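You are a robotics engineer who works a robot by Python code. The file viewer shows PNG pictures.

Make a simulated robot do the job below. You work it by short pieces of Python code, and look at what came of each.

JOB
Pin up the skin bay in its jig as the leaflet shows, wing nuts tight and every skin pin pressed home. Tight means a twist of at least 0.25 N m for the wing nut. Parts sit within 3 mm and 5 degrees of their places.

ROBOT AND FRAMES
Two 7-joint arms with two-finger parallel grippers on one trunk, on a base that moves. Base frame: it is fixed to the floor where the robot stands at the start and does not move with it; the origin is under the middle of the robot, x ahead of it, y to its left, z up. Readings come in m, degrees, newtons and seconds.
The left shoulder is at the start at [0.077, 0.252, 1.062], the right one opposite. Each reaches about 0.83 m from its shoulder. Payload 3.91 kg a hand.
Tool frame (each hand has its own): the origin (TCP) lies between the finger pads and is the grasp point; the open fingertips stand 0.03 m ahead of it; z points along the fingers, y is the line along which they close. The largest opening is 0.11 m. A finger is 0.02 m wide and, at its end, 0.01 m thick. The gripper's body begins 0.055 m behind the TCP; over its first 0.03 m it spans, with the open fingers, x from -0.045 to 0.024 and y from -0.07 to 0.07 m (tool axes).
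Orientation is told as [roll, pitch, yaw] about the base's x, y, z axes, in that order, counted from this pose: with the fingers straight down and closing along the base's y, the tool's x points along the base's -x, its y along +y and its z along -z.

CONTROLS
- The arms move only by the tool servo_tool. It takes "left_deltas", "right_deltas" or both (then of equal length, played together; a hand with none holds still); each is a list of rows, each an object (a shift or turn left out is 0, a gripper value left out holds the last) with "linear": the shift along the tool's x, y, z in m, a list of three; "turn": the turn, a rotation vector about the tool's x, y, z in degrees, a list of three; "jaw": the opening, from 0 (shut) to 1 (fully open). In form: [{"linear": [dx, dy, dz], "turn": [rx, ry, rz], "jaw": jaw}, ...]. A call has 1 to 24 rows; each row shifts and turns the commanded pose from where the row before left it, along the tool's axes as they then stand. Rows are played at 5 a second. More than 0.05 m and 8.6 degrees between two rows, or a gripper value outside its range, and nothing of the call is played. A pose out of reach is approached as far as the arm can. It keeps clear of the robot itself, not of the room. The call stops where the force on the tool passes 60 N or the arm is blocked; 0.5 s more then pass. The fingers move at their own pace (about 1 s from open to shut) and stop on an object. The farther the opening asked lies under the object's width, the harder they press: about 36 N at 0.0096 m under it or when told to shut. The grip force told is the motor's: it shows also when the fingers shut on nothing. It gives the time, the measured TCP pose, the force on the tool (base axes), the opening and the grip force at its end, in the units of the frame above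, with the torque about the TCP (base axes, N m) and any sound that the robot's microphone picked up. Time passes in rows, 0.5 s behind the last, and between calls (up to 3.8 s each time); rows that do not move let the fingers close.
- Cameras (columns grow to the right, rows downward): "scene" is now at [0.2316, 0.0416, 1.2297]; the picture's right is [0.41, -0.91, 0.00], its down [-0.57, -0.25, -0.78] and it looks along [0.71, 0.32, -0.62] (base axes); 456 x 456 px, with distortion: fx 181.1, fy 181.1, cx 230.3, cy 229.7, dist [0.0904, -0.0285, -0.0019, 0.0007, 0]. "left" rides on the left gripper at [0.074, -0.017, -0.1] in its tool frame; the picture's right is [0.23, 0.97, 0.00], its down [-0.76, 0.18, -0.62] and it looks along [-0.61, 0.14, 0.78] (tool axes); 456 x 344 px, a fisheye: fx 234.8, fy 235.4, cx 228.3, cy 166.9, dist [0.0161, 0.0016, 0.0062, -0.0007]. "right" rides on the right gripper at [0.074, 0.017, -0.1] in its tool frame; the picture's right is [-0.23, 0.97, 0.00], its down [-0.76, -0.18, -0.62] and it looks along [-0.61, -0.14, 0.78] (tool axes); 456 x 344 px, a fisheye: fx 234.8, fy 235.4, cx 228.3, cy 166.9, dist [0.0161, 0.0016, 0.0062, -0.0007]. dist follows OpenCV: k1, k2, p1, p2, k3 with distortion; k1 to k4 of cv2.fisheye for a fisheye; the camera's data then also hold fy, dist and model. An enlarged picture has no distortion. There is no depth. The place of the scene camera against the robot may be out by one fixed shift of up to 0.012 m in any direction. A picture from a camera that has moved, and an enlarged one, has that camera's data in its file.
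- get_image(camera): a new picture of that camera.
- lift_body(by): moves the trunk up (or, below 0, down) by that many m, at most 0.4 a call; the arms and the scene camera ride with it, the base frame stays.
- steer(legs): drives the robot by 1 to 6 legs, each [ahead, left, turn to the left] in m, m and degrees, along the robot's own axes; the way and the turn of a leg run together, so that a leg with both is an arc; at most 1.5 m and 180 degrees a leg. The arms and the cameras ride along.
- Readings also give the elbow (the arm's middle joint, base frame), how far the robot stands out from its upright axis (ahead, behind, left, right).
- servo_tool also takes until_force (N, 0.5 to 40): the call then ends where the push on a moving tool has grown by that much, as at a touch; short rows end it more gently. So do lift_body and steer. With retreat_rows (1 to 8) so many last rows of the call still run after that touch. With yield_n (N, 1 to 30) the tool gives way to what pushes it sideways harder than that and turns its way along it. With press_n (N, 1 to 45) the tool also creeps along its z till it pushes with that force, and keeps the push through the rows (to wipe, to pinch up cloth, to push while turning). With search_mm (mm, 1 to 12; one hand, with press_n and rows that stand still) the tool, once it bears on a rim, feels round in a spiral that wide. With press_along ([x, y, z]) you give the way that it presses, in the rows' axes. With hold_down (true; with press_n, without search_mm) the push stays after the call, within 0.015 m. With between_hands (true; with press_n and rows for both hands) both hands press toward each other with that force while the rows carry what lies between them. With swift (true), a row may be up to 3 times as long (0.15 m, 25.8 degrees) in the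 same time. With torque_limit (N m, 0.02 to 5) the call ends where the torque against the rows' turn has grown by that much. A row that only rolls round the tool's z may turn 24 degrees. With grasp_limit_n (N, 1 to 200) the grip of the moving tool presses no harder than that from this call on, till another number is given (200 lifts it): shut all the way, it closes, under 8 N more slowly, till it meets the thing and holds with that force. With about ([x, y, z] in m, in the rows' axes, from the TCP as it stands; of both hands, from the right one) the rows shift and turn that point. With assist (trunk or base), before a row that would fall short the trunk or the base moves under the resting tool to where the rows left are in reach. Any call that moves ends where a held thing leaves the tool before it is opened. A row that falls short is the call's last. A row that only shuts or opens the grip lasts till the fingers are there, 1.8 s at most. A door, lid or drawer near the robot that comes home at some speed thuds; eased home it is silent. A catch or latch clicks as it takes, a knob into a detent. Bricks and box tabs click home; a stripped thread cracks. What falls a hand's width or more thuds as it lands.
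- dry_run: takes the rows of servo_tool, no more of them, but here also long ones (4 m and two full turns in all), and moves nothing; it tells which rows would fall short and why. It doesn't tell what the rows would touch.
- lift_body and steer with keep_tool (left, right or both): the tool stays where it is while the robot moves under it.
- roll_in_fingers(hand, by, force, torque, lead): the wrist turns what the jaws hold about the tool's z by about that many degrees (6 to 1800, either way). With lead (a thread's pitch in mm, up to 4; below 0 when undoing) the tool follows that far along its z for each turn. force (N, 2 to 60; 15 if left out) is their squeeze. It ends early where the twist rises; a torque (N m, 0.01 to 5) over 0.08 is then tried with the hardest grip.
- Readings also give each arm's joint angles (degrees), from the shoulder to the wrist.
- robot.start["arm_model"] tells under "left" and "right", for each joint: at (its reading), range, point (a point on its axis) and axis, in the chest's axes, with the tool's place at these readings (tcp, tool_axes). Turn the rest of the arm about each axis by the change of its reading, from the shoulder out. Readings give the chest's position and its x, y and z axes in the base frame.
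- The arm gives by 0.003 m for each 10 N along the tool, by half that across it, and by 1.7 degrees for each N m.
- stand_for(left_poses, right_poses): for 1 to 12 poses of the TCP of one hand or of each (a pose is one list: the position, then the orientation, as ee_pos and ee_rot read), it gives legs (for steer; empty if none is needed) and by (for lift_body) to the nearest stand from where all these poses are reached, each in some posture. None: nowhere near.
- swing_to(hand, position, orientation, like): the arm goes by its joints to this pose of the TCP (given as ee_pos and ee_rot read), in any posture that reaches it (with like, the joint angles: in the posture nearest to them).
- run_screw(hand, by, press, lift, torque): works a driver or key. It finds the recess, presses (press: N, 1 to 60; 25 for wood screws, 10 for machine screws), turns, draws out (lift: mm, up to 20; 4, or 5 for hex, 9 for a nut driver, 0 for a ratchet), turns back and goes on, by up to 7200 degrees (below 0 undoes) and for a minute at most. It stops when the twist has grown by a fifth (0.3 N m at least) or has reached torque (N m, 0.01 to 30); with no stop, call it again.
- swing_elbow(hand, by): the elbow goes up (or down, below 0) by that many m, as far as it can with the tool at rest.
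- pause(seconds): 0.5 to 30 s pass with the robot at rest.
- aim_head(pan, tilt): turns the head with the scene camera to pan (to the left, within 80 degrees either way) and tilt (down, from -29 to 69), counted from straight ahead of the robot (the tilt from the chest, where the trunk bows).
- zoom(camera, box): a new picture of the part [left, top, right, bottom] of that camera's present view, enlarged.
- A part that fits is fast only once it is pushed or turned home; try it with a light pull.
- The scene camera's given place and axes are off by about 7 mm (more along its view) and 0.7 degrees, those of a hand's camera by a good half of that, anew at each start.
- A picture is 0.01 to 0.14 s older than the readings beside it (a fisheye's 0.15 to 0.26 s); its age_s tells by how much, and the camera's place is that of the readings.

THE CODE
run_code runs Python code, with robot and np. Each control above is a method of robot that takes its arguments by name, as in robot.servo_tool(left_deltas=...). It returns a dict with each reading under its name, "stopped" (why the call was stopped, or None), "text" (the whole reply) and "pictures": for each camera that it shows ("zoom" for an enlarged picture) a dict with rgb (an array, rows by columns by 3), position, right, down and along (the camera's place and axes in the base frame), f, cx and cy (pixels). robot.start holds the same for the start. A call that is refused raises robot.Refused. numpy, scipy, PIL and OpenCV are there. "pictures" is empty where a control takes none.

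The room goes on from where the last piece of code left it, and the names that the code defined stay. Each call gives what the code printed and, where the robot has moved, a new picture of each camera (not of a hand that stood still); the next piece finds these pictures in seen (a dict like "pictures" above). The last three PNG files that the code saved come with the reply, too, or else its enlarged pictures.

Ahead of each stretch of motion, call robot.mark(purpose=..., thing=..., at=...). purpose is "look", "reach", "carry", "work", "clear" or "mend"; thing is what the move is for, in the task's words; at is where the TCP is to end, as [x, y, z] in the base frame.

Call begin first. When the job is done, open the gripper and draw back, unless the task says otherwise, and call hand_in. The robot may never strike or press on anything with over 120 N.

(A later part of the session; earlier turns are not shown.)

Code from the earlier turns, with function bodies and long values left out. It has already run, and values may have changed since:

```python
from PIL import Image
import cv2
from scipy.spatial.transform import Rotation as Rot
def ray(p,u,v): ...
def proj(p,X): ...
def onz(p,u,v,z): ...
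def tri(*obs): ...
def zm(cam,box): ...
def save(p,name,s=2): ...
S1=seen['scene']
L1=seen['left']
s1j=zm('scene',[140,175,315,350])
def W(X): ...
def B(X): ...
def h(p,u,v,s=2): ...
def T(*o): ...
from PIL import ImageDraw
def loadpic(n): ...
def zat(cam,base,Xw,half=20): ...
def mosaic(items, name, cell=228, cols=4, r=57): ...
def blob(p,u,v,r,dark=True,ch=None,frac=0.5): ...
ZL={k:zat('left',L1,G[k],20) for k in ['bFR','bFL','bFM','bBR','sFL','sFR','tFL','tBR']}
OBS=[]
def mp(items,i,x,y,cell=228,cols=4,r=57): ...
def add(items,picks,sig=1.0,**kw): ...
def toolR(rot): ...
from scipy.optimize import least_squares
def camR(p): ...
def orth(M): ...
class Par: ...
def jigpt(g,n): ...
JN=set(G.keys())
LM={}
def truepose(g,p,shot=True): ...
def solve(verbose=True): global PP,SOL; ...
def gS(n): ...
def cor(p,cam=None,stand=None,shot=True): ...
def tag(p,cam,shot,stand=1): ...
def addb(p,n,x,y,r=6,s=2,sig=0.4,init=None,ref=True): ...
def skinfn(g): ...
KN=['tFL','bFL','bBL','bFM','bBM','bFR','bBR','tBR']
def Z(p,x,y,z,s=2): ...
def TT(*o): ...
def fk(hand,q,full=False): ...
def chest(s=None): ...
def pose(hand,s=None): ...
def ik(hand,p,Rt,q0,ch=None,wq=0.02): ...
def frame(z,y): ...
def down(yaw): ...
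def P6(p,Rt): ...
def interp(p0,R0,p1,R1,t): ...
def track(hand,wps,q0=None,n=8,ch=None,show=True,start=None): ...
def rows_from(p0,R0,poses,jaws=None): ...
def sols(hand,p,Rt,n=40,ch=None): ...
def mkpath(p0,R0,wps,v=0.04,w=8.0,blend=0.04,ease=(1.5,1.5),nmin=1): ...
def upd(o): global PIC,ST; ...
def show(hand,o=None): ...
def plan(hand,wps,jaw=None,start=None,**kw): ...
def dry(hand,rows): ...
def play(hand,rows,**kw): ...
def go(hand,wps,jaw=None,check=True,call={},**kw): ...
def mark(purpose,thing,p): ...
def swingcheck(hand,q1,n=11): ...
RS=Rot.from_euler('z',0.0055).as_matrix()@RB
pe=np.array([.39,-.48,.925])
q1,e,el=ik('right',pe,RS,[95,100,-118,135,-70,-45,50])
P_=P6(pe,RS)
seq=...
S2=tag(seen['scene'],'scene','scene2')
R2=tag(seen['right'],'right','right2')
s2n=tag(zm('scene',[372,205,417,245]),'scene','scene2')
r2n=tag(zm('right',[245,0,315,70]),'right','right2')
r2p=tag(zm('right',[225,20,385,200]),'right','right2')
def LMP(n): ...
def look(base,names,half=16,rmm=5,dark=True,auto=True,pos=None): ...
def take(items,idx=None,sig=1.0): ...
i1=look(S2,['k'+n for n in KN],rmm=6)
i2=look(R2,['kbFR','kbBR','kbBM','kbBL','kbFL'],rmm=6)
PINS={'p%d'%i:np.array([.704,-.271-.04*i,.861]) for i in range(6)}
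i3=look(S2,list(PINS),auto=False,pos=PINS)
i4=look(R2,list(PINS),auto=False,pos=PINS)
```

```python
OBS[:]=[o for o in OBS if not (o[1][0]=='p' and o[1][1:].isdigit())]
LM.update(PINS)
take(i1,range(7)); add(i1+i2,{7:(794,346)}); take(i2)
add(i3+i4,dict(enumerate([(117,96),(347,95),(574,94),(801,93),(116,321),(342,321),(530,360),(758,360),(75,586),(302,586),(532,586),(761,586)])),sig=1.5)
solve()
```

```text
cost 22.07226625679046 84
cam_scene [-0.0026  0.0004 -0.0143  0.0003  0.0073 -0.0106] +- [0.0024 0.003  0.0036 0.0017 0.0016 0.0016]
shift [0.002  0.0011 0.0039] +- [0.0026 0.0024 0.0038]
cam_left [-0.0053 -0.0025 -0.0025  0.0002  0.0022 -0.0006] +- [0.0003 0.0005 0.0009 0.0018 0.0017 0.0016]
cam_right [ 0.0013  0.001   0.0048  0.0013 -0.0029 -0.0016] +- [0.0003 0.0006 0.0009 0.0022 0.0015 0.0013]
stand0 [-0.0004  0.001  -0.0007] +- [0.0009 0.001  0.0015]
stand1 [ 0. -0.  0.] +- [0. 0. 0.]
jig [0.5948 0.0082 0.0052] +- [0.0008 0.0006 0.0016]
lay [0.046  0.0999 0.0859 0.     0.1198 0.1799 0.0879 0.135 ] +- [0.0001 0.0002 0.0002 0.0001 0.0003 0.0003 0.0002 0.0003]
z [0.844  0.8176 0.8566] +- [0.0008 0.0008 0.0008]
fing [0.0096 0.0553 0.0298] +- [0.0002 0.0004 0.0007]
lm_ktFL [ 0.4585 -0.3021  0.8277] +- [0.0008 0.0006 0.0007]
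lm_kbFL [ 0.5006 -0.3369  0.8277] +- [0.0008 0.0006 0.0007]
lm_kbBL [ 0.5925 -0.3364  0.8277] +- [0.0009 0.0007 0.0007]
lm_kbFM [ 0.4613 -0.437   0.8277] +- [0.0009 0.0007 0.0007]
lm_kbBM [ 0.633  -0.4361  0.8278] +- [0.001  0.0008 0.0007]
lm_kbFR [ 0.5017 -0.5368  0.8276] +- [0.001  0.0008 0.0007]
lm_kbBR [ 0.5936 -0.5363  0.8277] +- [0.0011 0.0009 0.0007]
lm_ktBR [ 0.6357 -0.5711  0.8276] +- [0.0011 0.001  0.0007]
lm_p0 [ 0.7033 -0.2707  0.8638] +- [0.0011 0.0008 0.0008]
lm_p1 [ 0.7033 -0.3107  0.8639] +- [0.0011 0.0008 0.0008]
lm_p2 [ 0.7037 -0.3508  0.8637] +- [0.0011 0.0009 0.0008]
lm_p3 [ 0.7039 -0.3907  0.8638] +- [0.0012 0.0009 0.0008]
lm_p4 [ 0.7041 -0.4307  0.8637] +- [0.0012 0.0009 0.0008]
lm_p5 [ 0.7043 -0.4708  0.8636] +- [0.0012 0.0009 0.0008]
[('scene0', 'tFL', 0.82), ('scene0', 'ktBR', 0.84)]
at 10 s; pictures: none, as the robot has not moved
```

```python
mark('reach','skin',[.395,-.4656,.8267])
o=go('right',[([.383,-.47,.87],RS),([.392,-.4656,.8267],RS)],jaw=0.014,v=0.025)
```

```text
right t 11.6 pos [ 0.3904 -0.4655  0.8269] rot [-90.    0.   90.1] F [-0.   0.4  0. ] M [ 0.02 -0.03 -0.01] gap 0.0142 grip 0.0 q [  93.  100. -120.  127.  -78.  -60.   57.] stopped None
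    ["right joints allow a turn about the tool's z of: [110.0, -230.0]"]
at 12 s; pictures: scene, right
```

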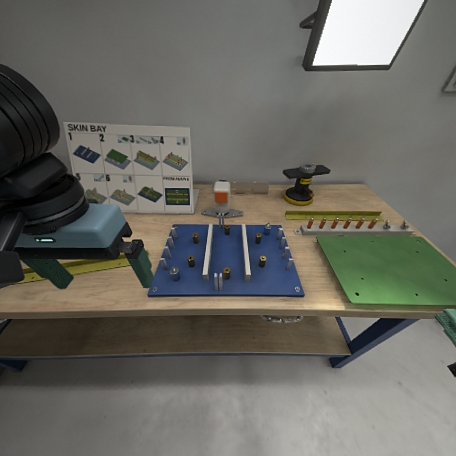

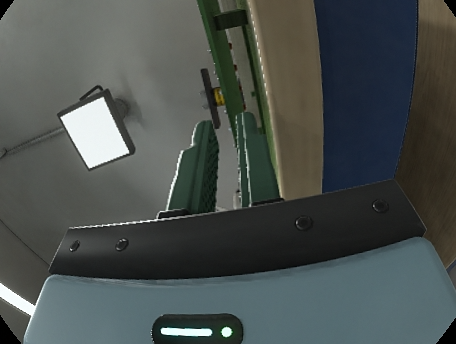

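```python
def overlay(p,lines,name,s=2,pts=()):
    c=cor(p); im=Image.fromarray(p['rgb']).resize((p['rgb'].shape[1]*s,p['rgb'].shape[0]*s),Image.LANCZOS); d=ImageDraw.Draw(im)
    for ln in lines:
        a,b=np.array(ln[0],float),np.array(ln[1],float); X=a+(b-a)*np.linspace(0,1,ln[3] if len(ln)>3 else 40)[:,None]
        for u,v in (proj(c,B(X))+0.5)*s-0.5: d.ellipse([u-1,v-1,u+1,v+1],fill=ln[2] if len(ln)>2 else (255,0,0))
    for X in pts:
        u,v=(proj(c,B(X))[0]+0.5)*s-0.5; d.line([u-5,v,u+5,v],fill=(255,0,255)); d.line([u,v-5,u,v+5],fill=(255,0,255))
    if name: im.save(name)
    return im
r3=tag(zm('right',[170,0,350,210]),'right','right3')
overlay(r3,[([.4365,-.3,.8277],[.438,-.6,.8277]),([.4365,-.3,.8257],[.438,-.6,.8257]),([.43,-.3,.801],[.4315,-.6,.801],(0,0,255))],'a.png')
print(W(cor(r3)['position']))
```

```text
[ 0.2925 -0.5354  0.8105]
at 12 s; pictures: a.png
```

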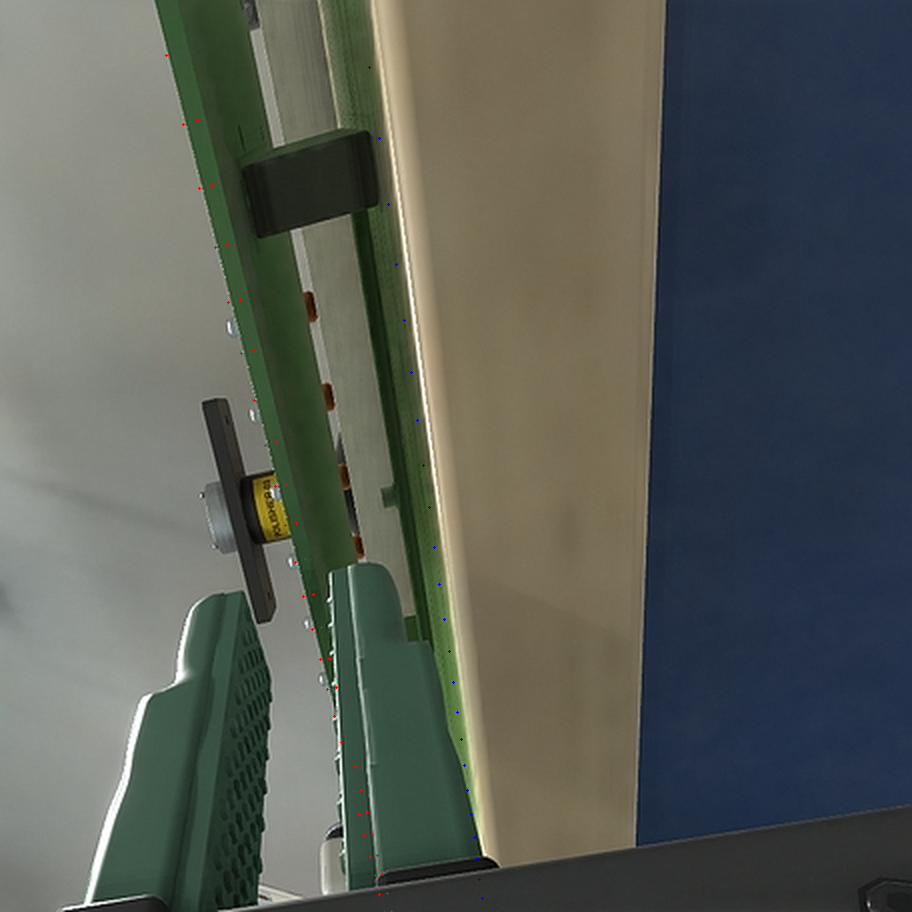

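```python
def onu(p,x,y,u0,s=2):
    q,u,v=h(p,x,y,s); o,d=ray(cor(q),u,v); o=W(o);d=W(d); return o+d*(u0-o[0])/d[0]
def onv(p,x,y,v0,s=2):
    q,u,v=h(p,x,y,s); o,d=ray(cor(q),u,v); o=W(o);d=W(d); return o+d*(v0-o[1])/d[1]
r3b=tag(zm('right',[200,10,245,55]),'right','right3')
overlay(r3b,[([.4375,-.5,z],[.4378,-.56,z],(255,0,0),60) for z in (.8277,.8257,.8237)]+[([.431,-.5,z],[.4312,-.56,z],(0,0,255),60) for z in (.803,.801,.799)],'a.png')
r3c=tag(zm('right',[215,100,275,160]),'right','right3')
overlay(r3c,[([.4368,-.40,z],[.4373,-.49,z],(255,0,0),60) for z in (.8277,.8257,.8237)],'b.png')
```

```text
at 12 s; pictures: a.png, b.png
```

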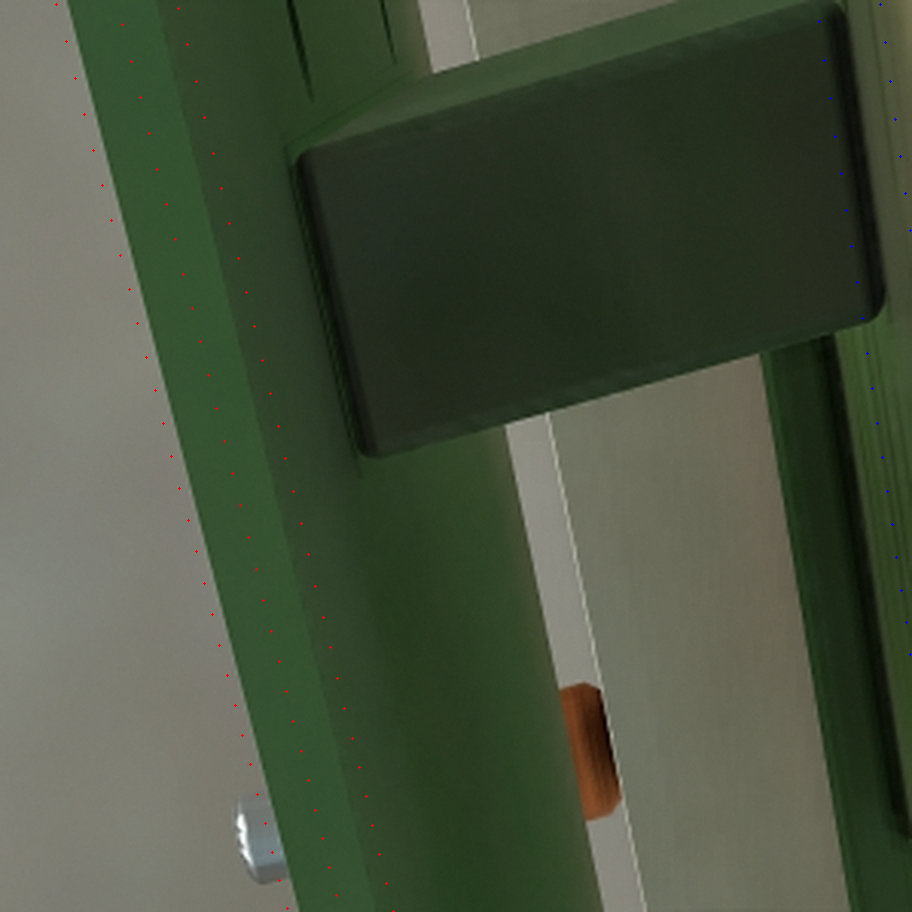

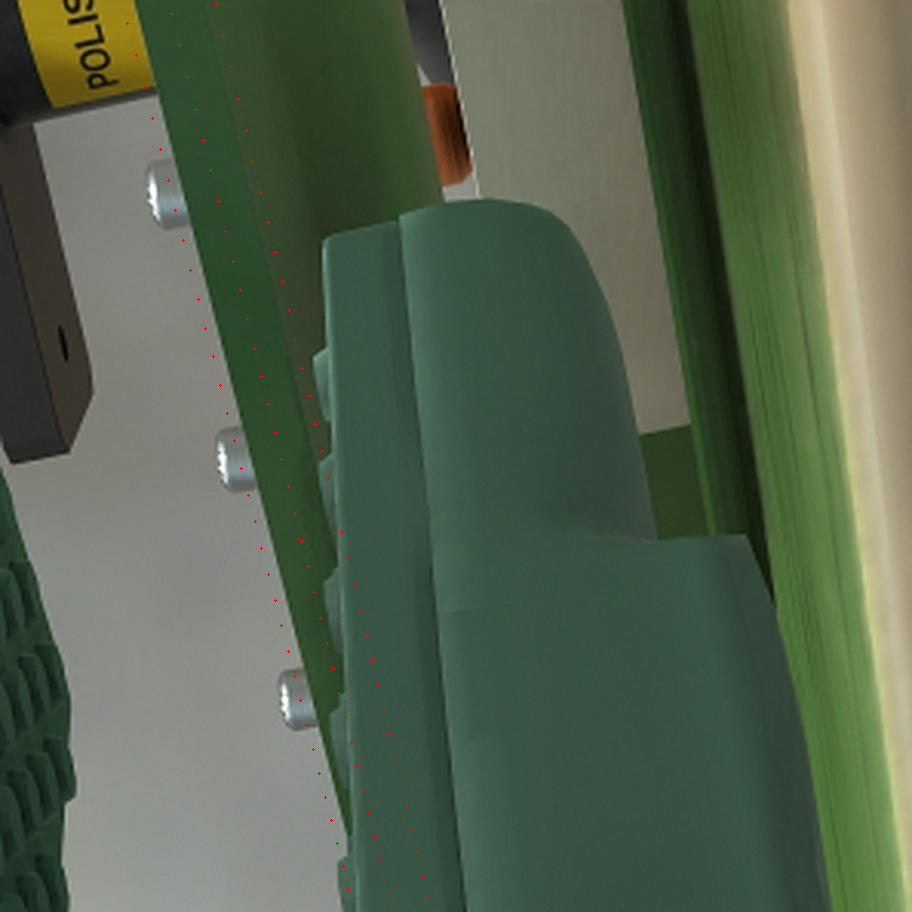

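```python
def plane(p,a,b,s=2):
    o,d1=ray(cor(p),*h(p,*a,s)[1:]);_,d2=ray(cor(p),*h(p,*b,s)[1:]); n=W(np.cross(d1,d2)); n/=np.linalg.norm(n); return n,n@W(o)
def isect(pl1,pl2,ax,val):
    e=np.zeros(3);e[ax]=1; return np.linalg.solve(np.array([pl1[0],pl2[0],e]),[pl1[1],pl2[1],val])
pa=plane(s1j,(10,736),(900,736));pb=plane(r3,(665,0),(637,845))
print('bench lower front edge',isect(pa,pb,1,-.02),isect(pa,pb,1,-.46))
mark('reach','skin',[.4332,-.4656,.826])
o=go('right',[([.405,-.4656,.8261],RS),([.4332,-.4656,.8261],RS)],jaw=0.0105,v=0.012,call=dict(until_force=6))
```

```text
bench lower front edge [ 0.4331 -0.02    0.7585] [ 0.434  -0.46    0.7617]
right t 14.1 pos [ 0.4324 -0.4661  0.8252] rot [-90.    0.   90.1] F [ 0.2 -0.2  0.1] M [-0.    0.01 -0.01] gap 0.01 grip 0.0 q [  95.   95. -116.  123.  -72.  -57.   56.] stopped None
    ["right joints allow a turn about the tool's z of: [110.0, -220.0]"]
at 14 s; pictures: scene, right
```

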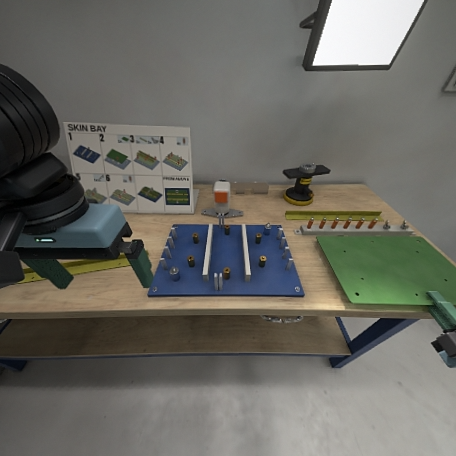

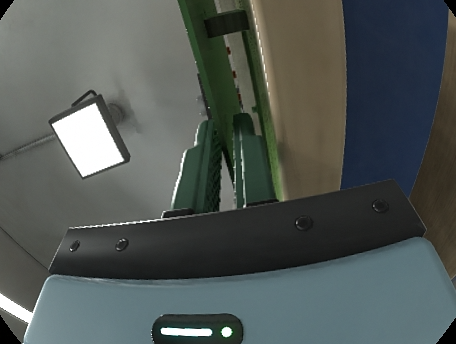

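```python
mark('reach','skin',[.4332,-.4656,.826])
o=play('right',[{'linear':[0,0,0],'jaw':0.0}])
z=tag(zm('right',[190,70,290,170]),'right','x');save(z,'a.png')
if o['right_grasp_force']>25 and np.linalg.norm(o['right_ft_force'])<8:
    mark('carry','skin',[.4808,-.0208,.8455])
    p,Rt=pose('right')
    o=go('right',[(p+[0,0,.035],Rt)],v=0.008)
    z=tag(zm('scene',[310,215,456,345]),'scene','scene1');save(z,'b.png')
```

```text
right t 14.6 pos [ 0.4322 -0.4661  0.8254] rot [-90.   -0.1  90.1] F [-0.7  0.1  0.9] M [-0.01  0.06 -0.01] gap 0.0031 grip 35.1 q [  95.   95. -116.  123.  -72.  -57.   56.] stopped None
    ["right joints allow a turn about the tool's z of: [110.0, -220.0]"]
right t 16.8 pos [ 0.4328 -0.4654  0.8601] rot [-89.7  -0.4  90.2] F [-0.2  0.  -5.9] M [-0.16  0.6  -0.03] gap 0.0031 grip 36.2 q [  96.  100. -111.  128.  -69.  -51.   54.] stopped None
    ["right joints allow a turn about the tool's z of: [120.0, -220.0]"]
at 17 s; pictures: scene, right, a.png, b.png
```

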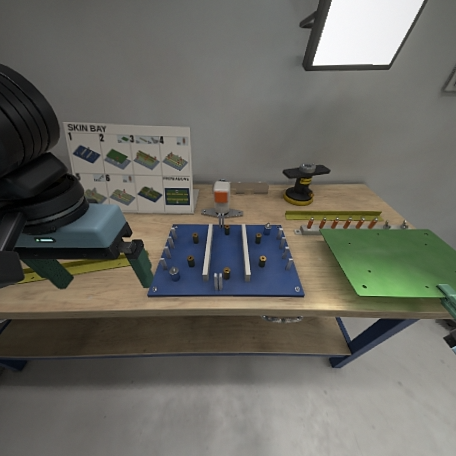

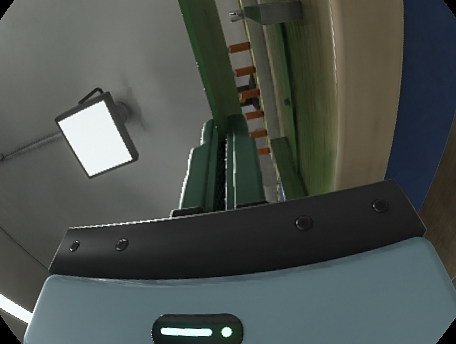

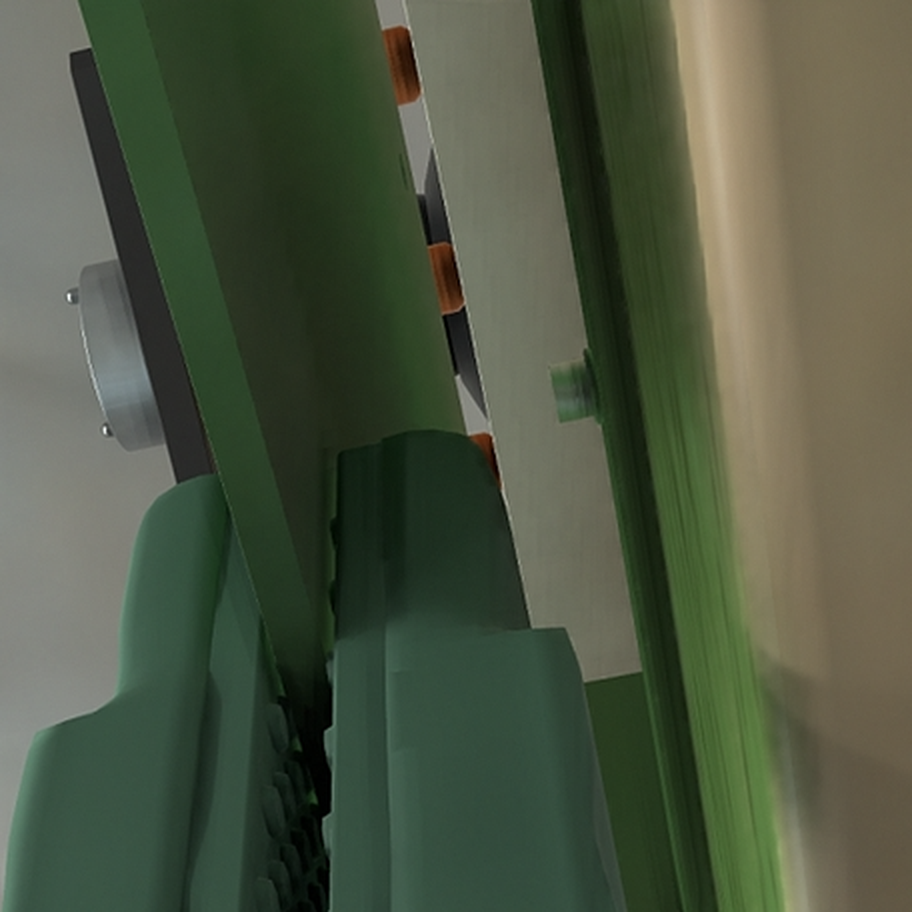

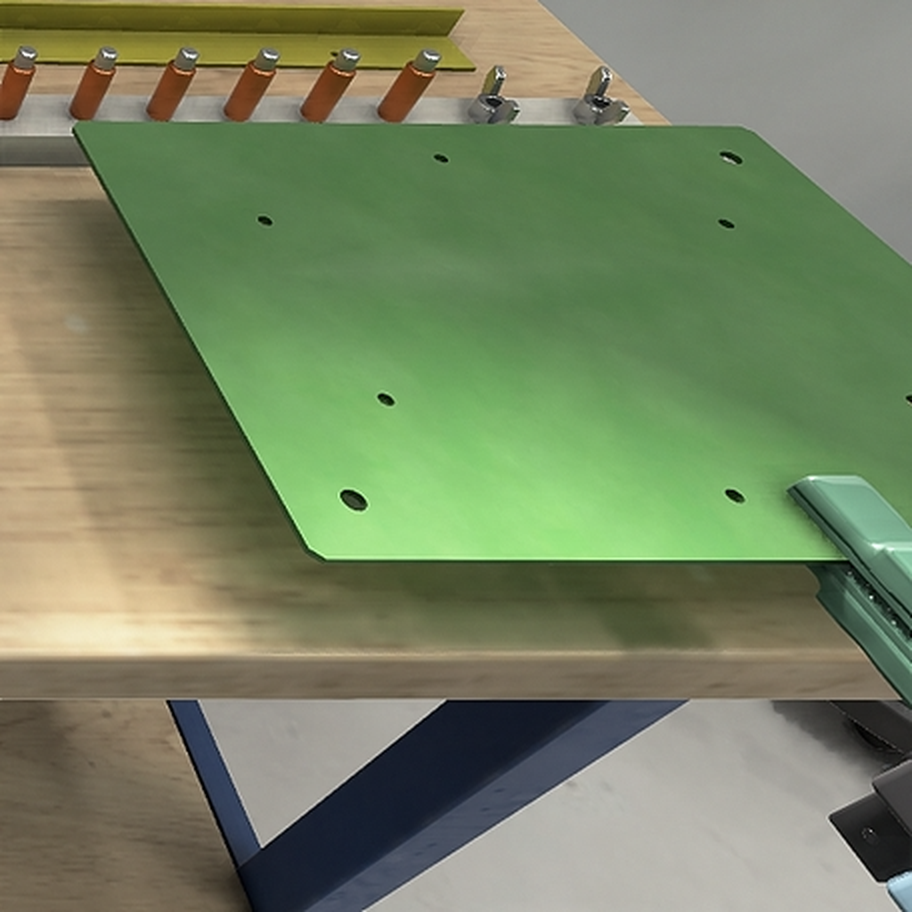

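```python
SK={'tFL':(-.088,.135),'bFL':(-.046,.1),'bBL':(.046,.1),'bFM':(-.086,0),'bBM':(.086,0),'bFR':(-.046,-.1),'bBR':(.046,-.1),'tBR':(.088,-.135)}
def fitpose(model,obs,p0,R0,prior=None):
    # model: name->xyz ; obs: (pic,u,v,name)
    rs=[(W(ray(cor(o[0]),o[1],o[2])[0]),W(ray(cor(o[0]),o[1],o[2])[1]),np.array(model[o[3]],float)) for o in obs]
    def f(x):
        Rt=Rot.from_rotvec(x[3:]/1000).as_matrix()@R0; out=[]
        for o,d,m in rs:
            q=p0+x[:3]/1000+Rt@m-o; out+=list((q-d*(q@d))*1000)
        if prior is not None: out+=list(x*0.15/np.array(prior))
        return np.array(out)
    s=least_squares(f,np.zeros(6),loss='soft_l1',f_scale=0.4)
    e=np.linalg.norm(s.fun[:3*len(rs)].reshape(-1,3),axis=1)
    return p0+s.x[:3]/1000,Rot.from_rotvec(s.x[3:]/1000).as_matrix()@R0,np.round(e,2)
SKM={k:(a,b,0) for k,(a,b) in SK.items()}
def eul(Rt): return np.round(Rot.from_matrix(Rt).as_euler('xyz',degrees=True),2)
sp=np.array([.5471,-.4366,.8273+.032]);sR=Rot.from_euler('z',.0052).as_matrix()
S=tag(seen['scene'],'scene','scene1')
it=look(S,list(SK),pos={k:sp+sR@m for k,m in SKM.items()},rmm=8)
mosaic(it,'a.png')
sp,sR,e=fitpose(SKM,it,sp,sR);print(sp,eul(sR),e)
p,Rt=pose('right'); print('skin in tool',Rt.T@(sp-p))
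```

```text
out bFR
[ 0.5471 -0.4369  0.8599] [0.21 0.48 0.39] [0.05 0.02 0.06 0.02 0.09 0.15 0.17]
skin in tool [-0.0281 -0.0003  0.1144]
at 17 s; pictures: a.png
```

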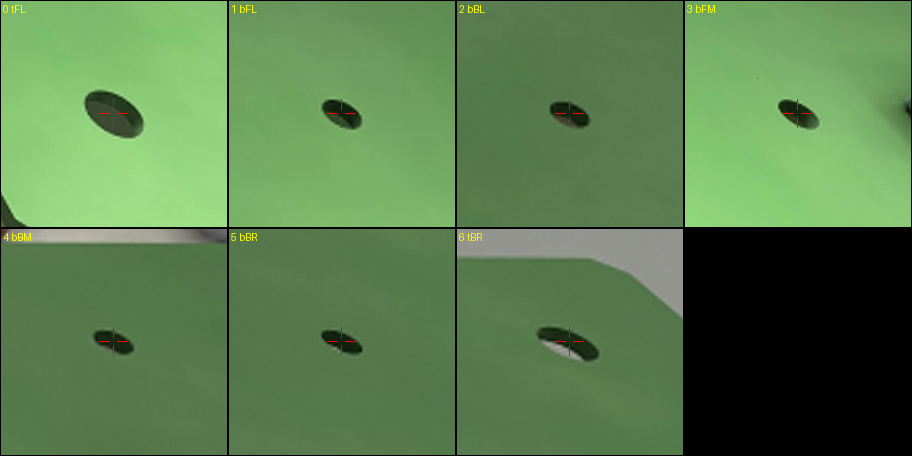

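```python
def rel(hand,op,oR):
    p,Rt=pose(hand); return Rt.T@(op-p),Rt.T@oR
def toolfor(relp,relR,op,oR):
    Rt=oR@relR.T; return np.array(op)-Rt@relp,Rt
def JR(): return Rot.from_euler('z',SOL['jig'][2]).as_matrix()
def J(a,b,z): return np.r_[SOL['jig'][:2]+(JR()@[a,b,0])[:2],z]
sk_rel=rel('right',sp,sR)
pt,Rt_=toolfor(*sk_rel,J(0,0,.880),JR()); print(pt)
mark('carry','skin',[pt[0],pt[1],.8455])
o=go('right',[([.438,-.45,.897],Rt_),([.465,-.25,.899],Rt_),([pt[0],pt[1],.897],Rt_,None,0.015),(pt,Rt_,0.012)],v=0.03,ease=(3,2))
```

```text
[ 0.4805 -0.0201  0.8793]
right t 21.2 pos [ 0.4792 -0.0198  0.8775] rot [-90.3   0.2  90.7] F [-1.  -0.4 -5.7] M [-0.17  0.6   0.  ] gap 0.0031 grip 35.7 q [  82.   18.  -91.  122.  -42. -100.   -9.] stopped None
    ["right joints allow a turn about the tool's z of: [220.0, -190.0]"]
at 21 s; pictures: scene, right
```

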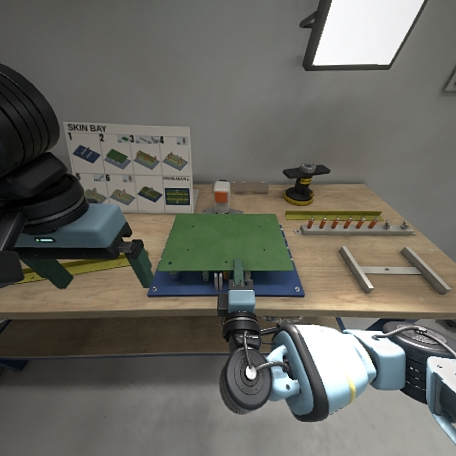

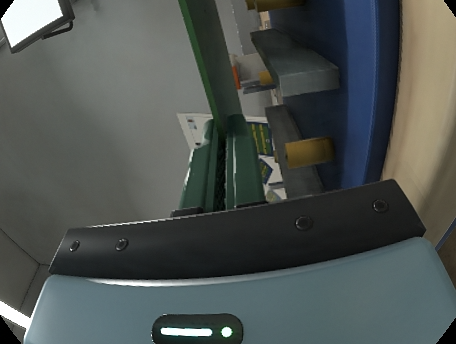

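```python
def fresh(cam,shot,stand=None):
    p=robot.get_image(camera=cam)['pictures'][cam]; return tag(p,cam,shot,stand if stand is not None else STAND)
STAND=1
S=fresh('scene','scene1');L=fresh('left','left1')
print(S['position']-S1['position'],S['along']-S1['along'],L['position']-L1['position'],L['along']-L1['along'])
p,Rt=pose('right'); sp=p+Rt@sk_rel[0]; sR=Rt@sk_rel[1]
pos={k:sp+sR@m for k,m in SKM.items()}
it=look(S,list(SK),pos=pos,rmm=7); il=look(L,['tFL','bFL','bFR','bFM'],pos=pos,rmm=7)
ic=look(S,['sFL','sFR'],auto=False)+look(L,['sFL','sFR'],auto=False)
mosaic(it+il+ic,'a.png')
```

```text
[ 0.0004  0.0004 -0.0002] [-0.0002 -0.0003 -0.0003] [ 0.0003  0.0004 -0.0002] [-0.0002 -0.0003 -0.0002]
at 21 s; pictures: a.png
```

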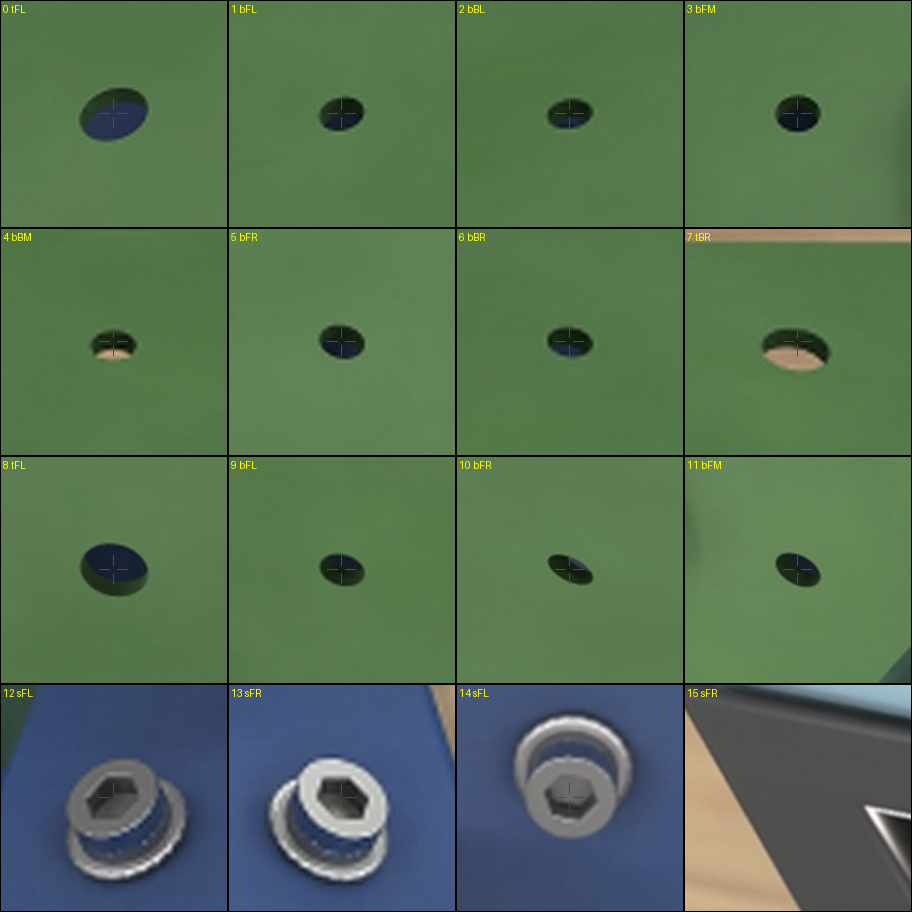

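```python
def cblob(p,u,v,r,thr=14,size=False):
    a=cv2.GaussianBlur(np.asarray(p['rgb']).astype(np.float32),(0,0),0.8)
    yy,xx=np.mgrid[:a.shape[0],:a.shape[1]]
    for it_ in range(3):
        d=np.hypot(xx-u,yy-v); bg=np.median(a[(d<=r)&(d>0.8*r)],axis=0)
        df=np.linalg.norm(a-bg,axis=2); inner=df[d<r*0.8]; t=max(thr,0.5*np.percentile(inner[inner>thr],25)) if (inner>thr).sum()>5 else thr
        m=((df>t)&(d<=r)).astype(np.uint8); m=cv2.morphologyEx(m,cv2.MORPH_CLOSE,np.ones((5,5),np.uint8))
        cs,_=cv2.findContours(m,cv2.RETR_EXTERNAL,cv2.CHAIN_APPROX_NONE)
        if not cs: return (u,v,None) if size else (u,v)
        c=max(cs,key=lambda c:cv2.contourArea(c)*np.exp(-np.hypot(*(c[:,0].mean(0)-[u,v]))**2/(2*(r/2)**2)))
        hull=cv2.convexHull(c); M=cv2.moments(hull)
        if M['m00']<3: return (u,v,None) if size else (u,v)
        u,v=M['m10']/M['m00'],M['m01']/M['m00']
    return (u,v,hull[:,0]) if size else (u,v)
def recol(items): return [(i[0],*cblob(i[0],i[1],i[2],i[4]/2),i[3],i[4]) for i in items]
it=recol(it);il=recol(il);mosaic(it+il,'a.png')
sp,sR,e=fitpose(SKM,it+il,sp,sR);print(sp,eul(sR),e)
def skrep():
    for k in ('tFL','tBR'): print(k,'hole-stud mm',np.round((sp+sR@SKM[k]-LMP(k))*1000,2))
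skrep(); sk_rel=rel('right',sp,sR);print(sk_rel[0])
for i in (it[0],it[3],il[0],il[1]):
    hull=cblob(i[0],i[1],i[2],i[4]/2,size=True)[2]; X=np.array([W(onz(cor(i[0]),a,b,sp[2])) for a,b in hull]); print(i[3],'dia',2000*np.linalg.norm(X-X.mean(0),axis=1).mean())
p_=ZL['tFL'];print('stud width',np.linalg.norm(B(LMP('tFL'))-cor(p_)['position']),p_['f']);save(ZL['tFL'],'b.png')
```

```text
[0.593  0.0102 0.8797] [-0.03 -0.01  0.75] [0.12 0.12 0.06 0.22 0.02 0.23 0.05 0.03 0.2  0.16 0.3  0.19]
tFL hole-stud mm [-3.    1.2  23.08]
tBR hole-stud mm [-0.59  2.66 23.25]
[-0.0286 -0.0017  0.1142]
tFL dia 8.348036796454243
bFM dia 5.585029543074312
tFL dia 8.212751924647472
bFL dia 5.543139979283886
stud width 0.31963375740862643 1701.1
at 21 s; pictures: a.png, b.png
```

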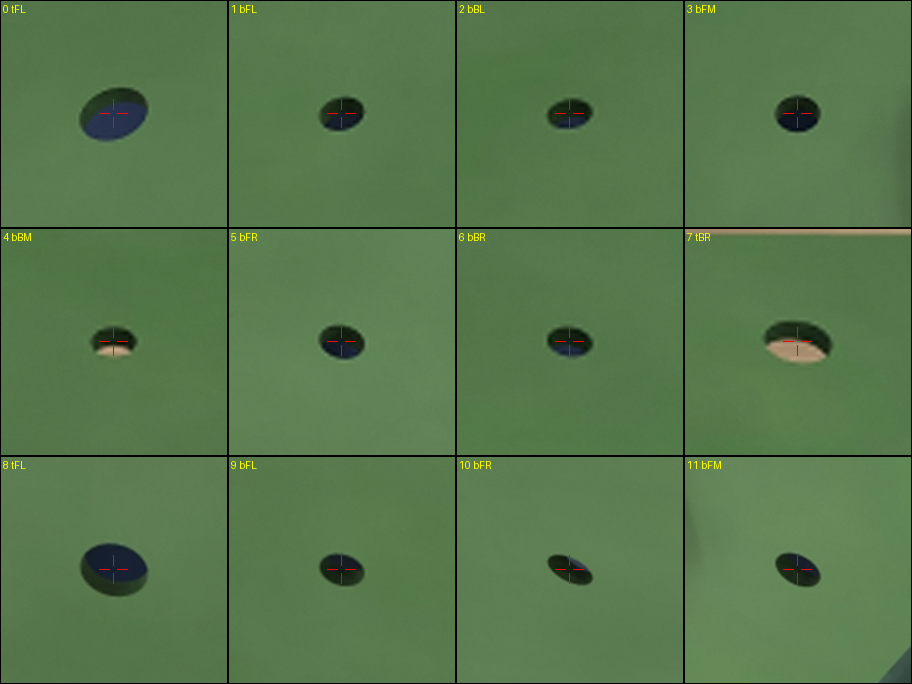

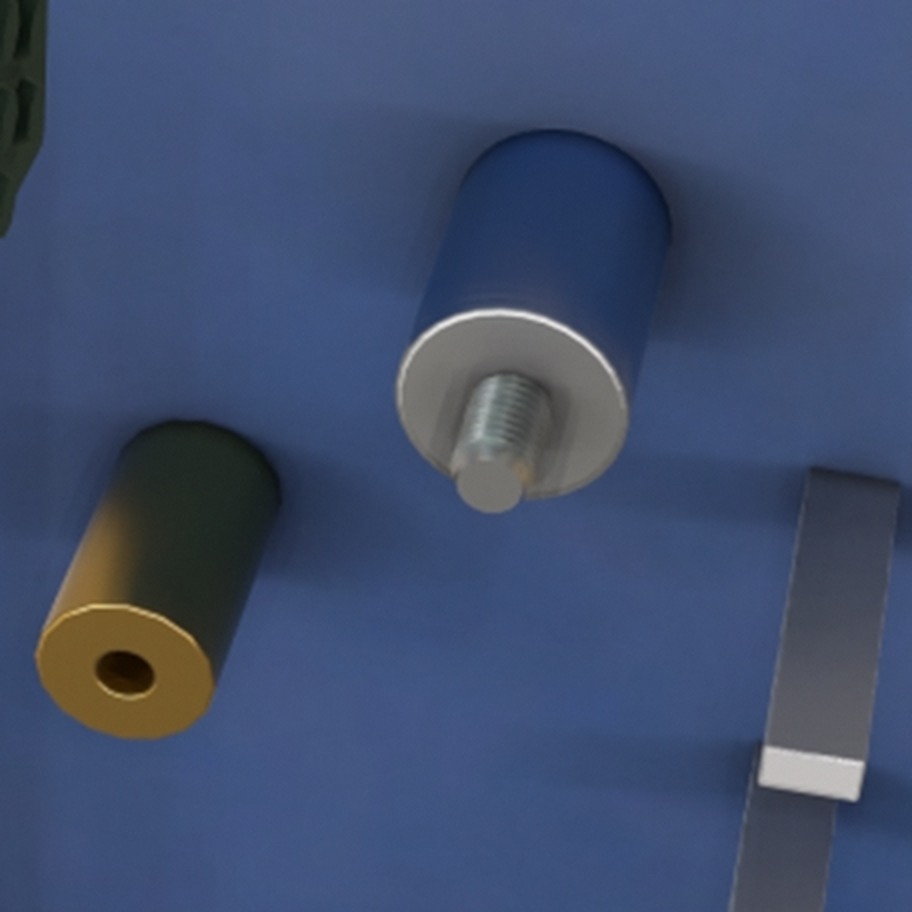

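```python
def skinlook(prev=None):
    global sp,sR,sk_rel,it,il
    S=fresh('scene','scene1');L=fresh('left','left1')
    p,Rt=pose('right'); sp=p+Rt@sk_rel[0]; sR=Rt@sk_rel[1]
    pos={k:sp+sR@m for k,m in SKM.items()}
    it=recol(look(S,list(SK),pos=pos,rmm=7,auto=False)); il=recol(look(L,['tFL','bFL','bFR','bFM'],pos=pos,rmm=7,auto=False))
    mosaic(it+il,'a.png')
    use=[i for i in it+il if prev is None or i[3][0]=='b']
    sp,sR,e=fitpose(SKM,use,sp,sR);print(sp,eul(sR),e); skrep(); sk_rel=rel('right',sp,sR)
pt,Rt_=toolfor(*sk_rel,J(0,0,.8618),JR()); p,Rt=pose('right')
o=go('right',[([pt[0],pt[1],p[2]-0.004],Rt_),(pt,Rt_)],v=0.005,blend=0.002)
skinlook()
```

```text
right t 22.6 pos [ 0.481  -0.0208  0.8597] rot [-90.3   0.   89.7] F [ 0.1 -0.5 -5.7] M [-0.14  0.61  0.  ] gap 0.0031 grip 35.9 q [  80.   18.  -92.  119.  -43. -100.   -7.] stopped None
    ["right joints allow a turn about the tool's z of: [210.0, -190.0]"]
[0.595  0.0067 0.8616] [-0.03  0.13 -0.16] [0.08 0.07 0.05 0.13 0.02 0.21 0.07 0.04 0.05 0.07 0.19 0.06]
tFL hole-stud mm [ 1.08 -0.81  5.15]
tBR hole-stud mm [-0.81 -2.18  4.87]
at 23 s; pictures: scene, right, a.png
```

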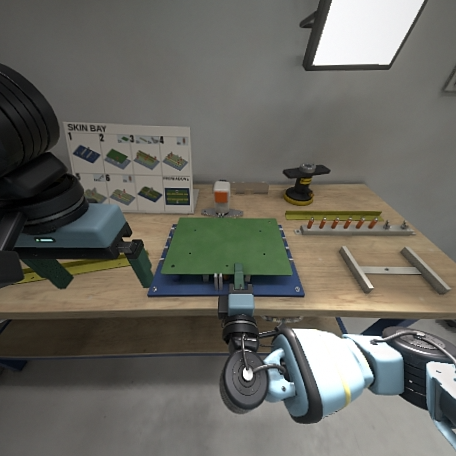

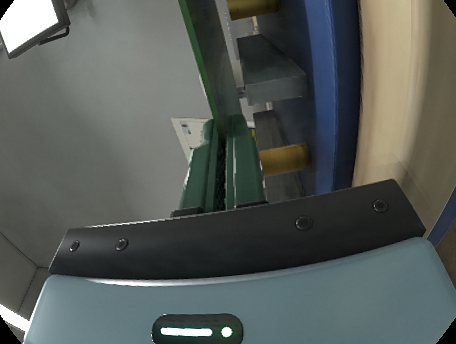

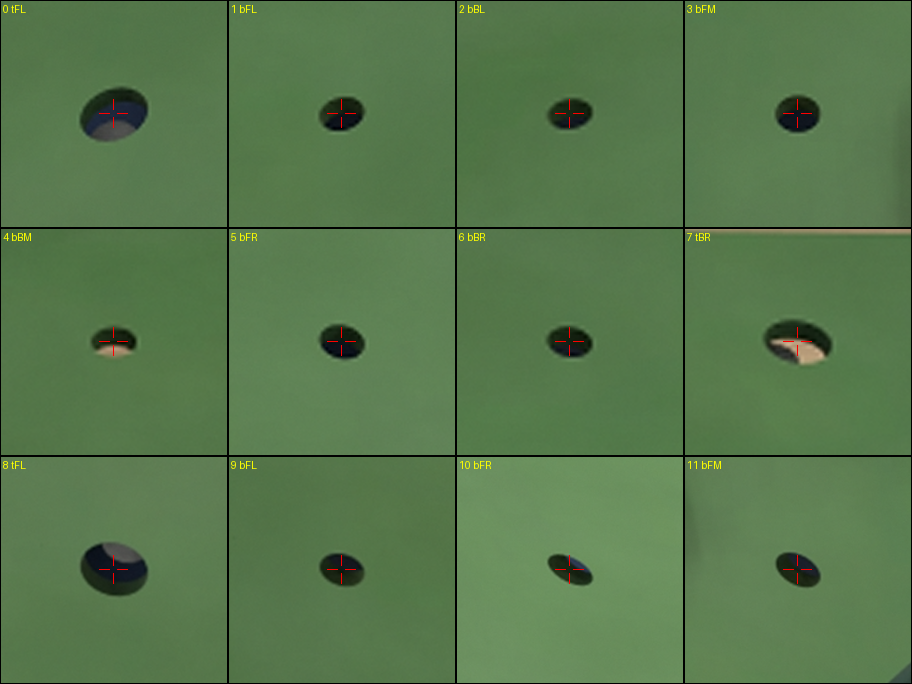

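```python
pt,Rt_=toolfor(*sk_rel,J(0,0,.8606),JR()); p,Rt=pose('right'); print(pt-p)
o=go('right',[(pt,Rt_)],v=0.003,nmin=3,check=False)
skinlook()
```

```text
[ 0.0001  0.0006 -0.0012]
right t 23.6 pos [ 0.4807 -0.0209  0.8606] rot [-90.5   0.   90.4] F [ 0.3 -0.6 -5.8] M [-0.18  0.66 -0.02] gap 0.0031 grip 36.1 q [ 80.  18. -92. 120. -44. -99.  -6.] stopped None
    ["right joints allow a turn about the tool's z of: [210.0, -190.0]"]
[0.5947 0.0084 0.8612] [-0.09 -0.3   0.55] [0.39 0.18 0.1  0.27 0.03 0.19 0.1  0.08 0.35 0.53 0.21 0.22]
tFL hole-stud mm [-0.85 -0.28  4.  ]
tBR hole-stud mm [0.61 0.56 5.32]
at 24 s; pictures: scene, a.png
```

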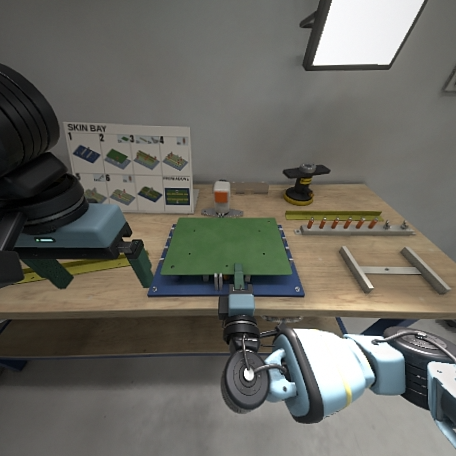

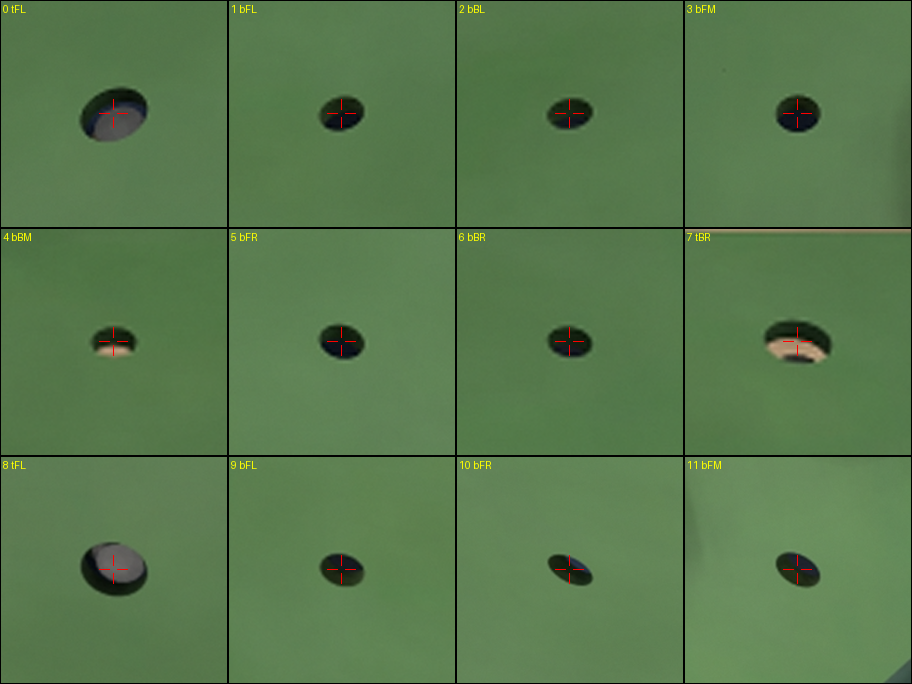

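```python
skinlook()
o=robot.get_image(camera='right');print(o['text'],o['taken'])
```

```text
[0.5947 0.0084 0.8612] [-0.08 -0.32  0.55] [0.37 0.17 0.14 0.27 0.02 0.2  0.08 0.08 0.36 0.54 0.19 0.23]
tFL hole-stud mm [-0.86 -0.27  4.02]
tBR hole-stud mm [0.59 0.55 5.36]
taken
at 24 s; pictures: a.png
```

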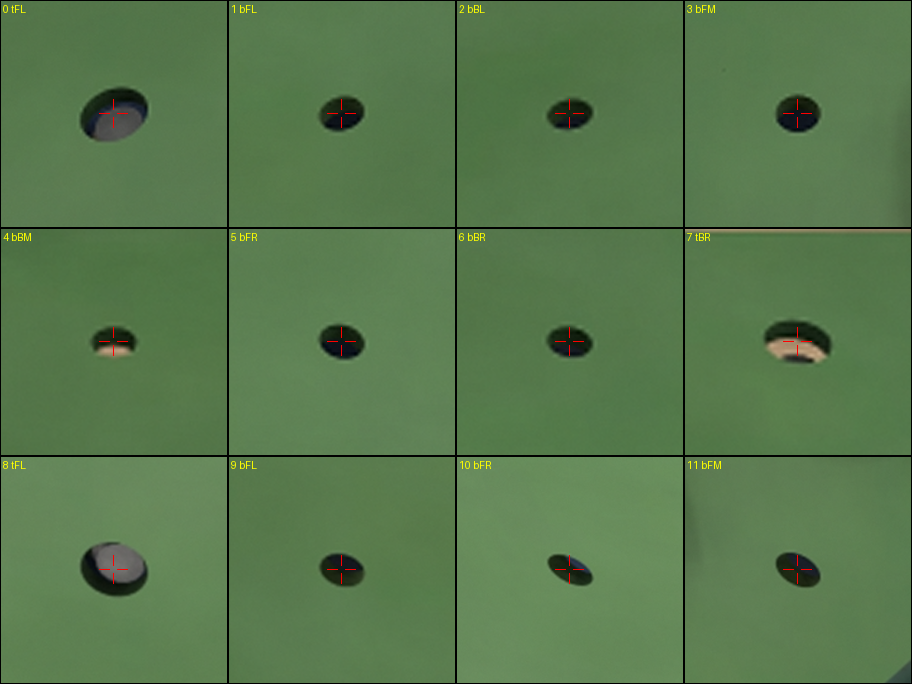

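```python
def circ(c,rad_,Rt=np.eye(3),n=36):
    a=np.linspace(0,2*np.pi,n,endpoint=False); return np.array(c)+(Rt@np.array([rad_*np.cos(a),rad_*np.sin(a),0*a])).T
def ovcrop(p,center,sets,half_mm=8,size=456):
    c=cor(p); u,v=proj(c,B(center))[0]; dist=np.linalg.norm(B(center)-c['position']); cs=(B(center)-c['position'])@c['along']/dist
    rr=half_mm/1000*p['f']/dist/cs**1.5; s=size/2/rr
    A=np.array([[s,0,size/2-0.5-s*u],[0,s,size/2-0.5-s*v]])
    im=Image.fromarray(cv2.warpAffine(np.asarray(p['rgb']).astype(np.uint8),A,(size,size),flags=cv2.INTER_CUBIC)); d=ImageDraw.Draw(im)
    for X,col in sets:
        for a,b in proj(c,B(X))@A[:,:2].T+A[:,2]: d.ellipse([a-1,b-1,a+1,b+1],fill=col)
    return im
def grid(ims,name,cols=2):
    w,hh=ims[0].size; M=Image.new('RGB',(w*cols,hh*((len(ims)+cols-1)//cols)))
    for i,im in enumerate(ims): M.paste(im,((i%cols)*w,(i//cols)*hh))
    M.save(name)
def studview():
    grid([ovcrop(i[0],sp+sR@SKM[i[3]],[(circ(LMP(i[3]),.003),(255,0,0)),(circ(sp+sR@SKM[i[3]],.00415),(255,255,0))]) for i in (it[0],it[7],il[0])],'a.png')
studview()
```

```text
at 24 s; pictures: a.png
```

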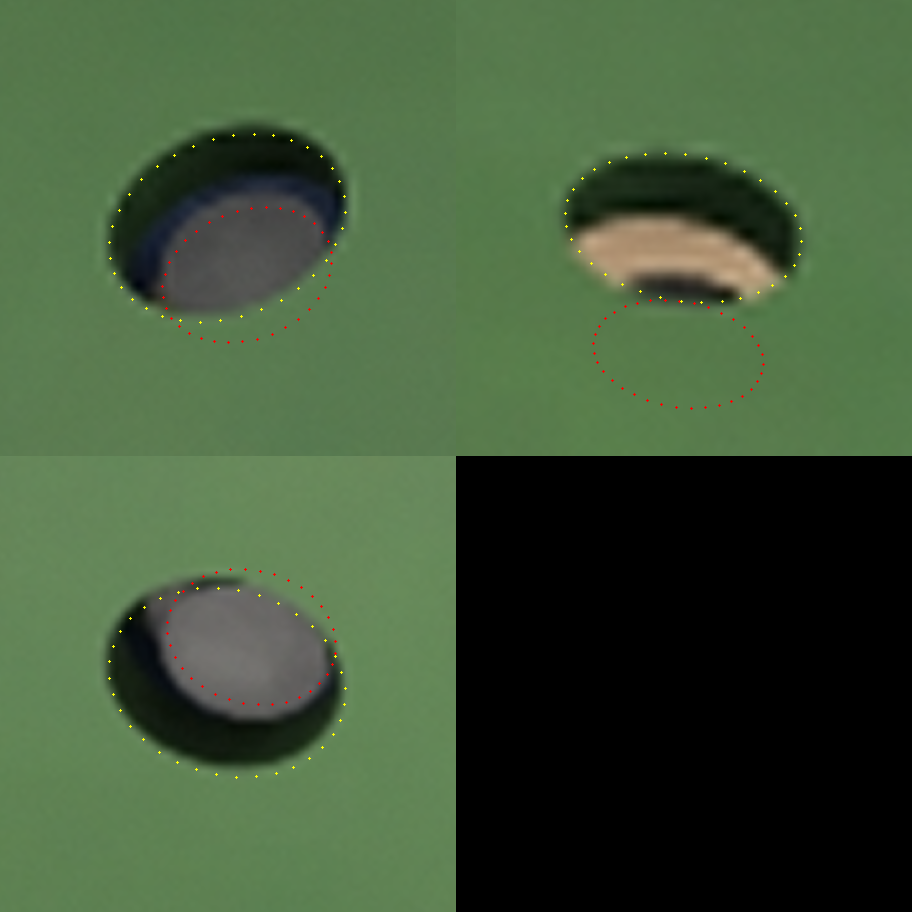

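```python
o=upd(robot.pause(seconds=0.8));show('right')
skinlook();studview()
```

```text
right t 24.4 pos [ 0.4807 -0.0211  0.8604] rot [-90.5   0.   90.3] F [-0.3  0.5 -4.6] M [-0.16  0.63  0.  ] gap 0.0031 grip 36.2 q [ 80.  18. -92. 120. -44. -99.  -6.] stopped None
[0.5951 0.0081 0.8607] [-0.11 -0.27  0.45] [0.14 0.01 0.03 0.04 0.01 0.03 0.01 0.01 0.1  0.18 0.02 0.08]
tFL hole-stud mm [-0.19 -0.36  3.43]
tBR hole-stud mm [0.81 0.17 4.79]
at 24 s; pictures: scene, a.png
```

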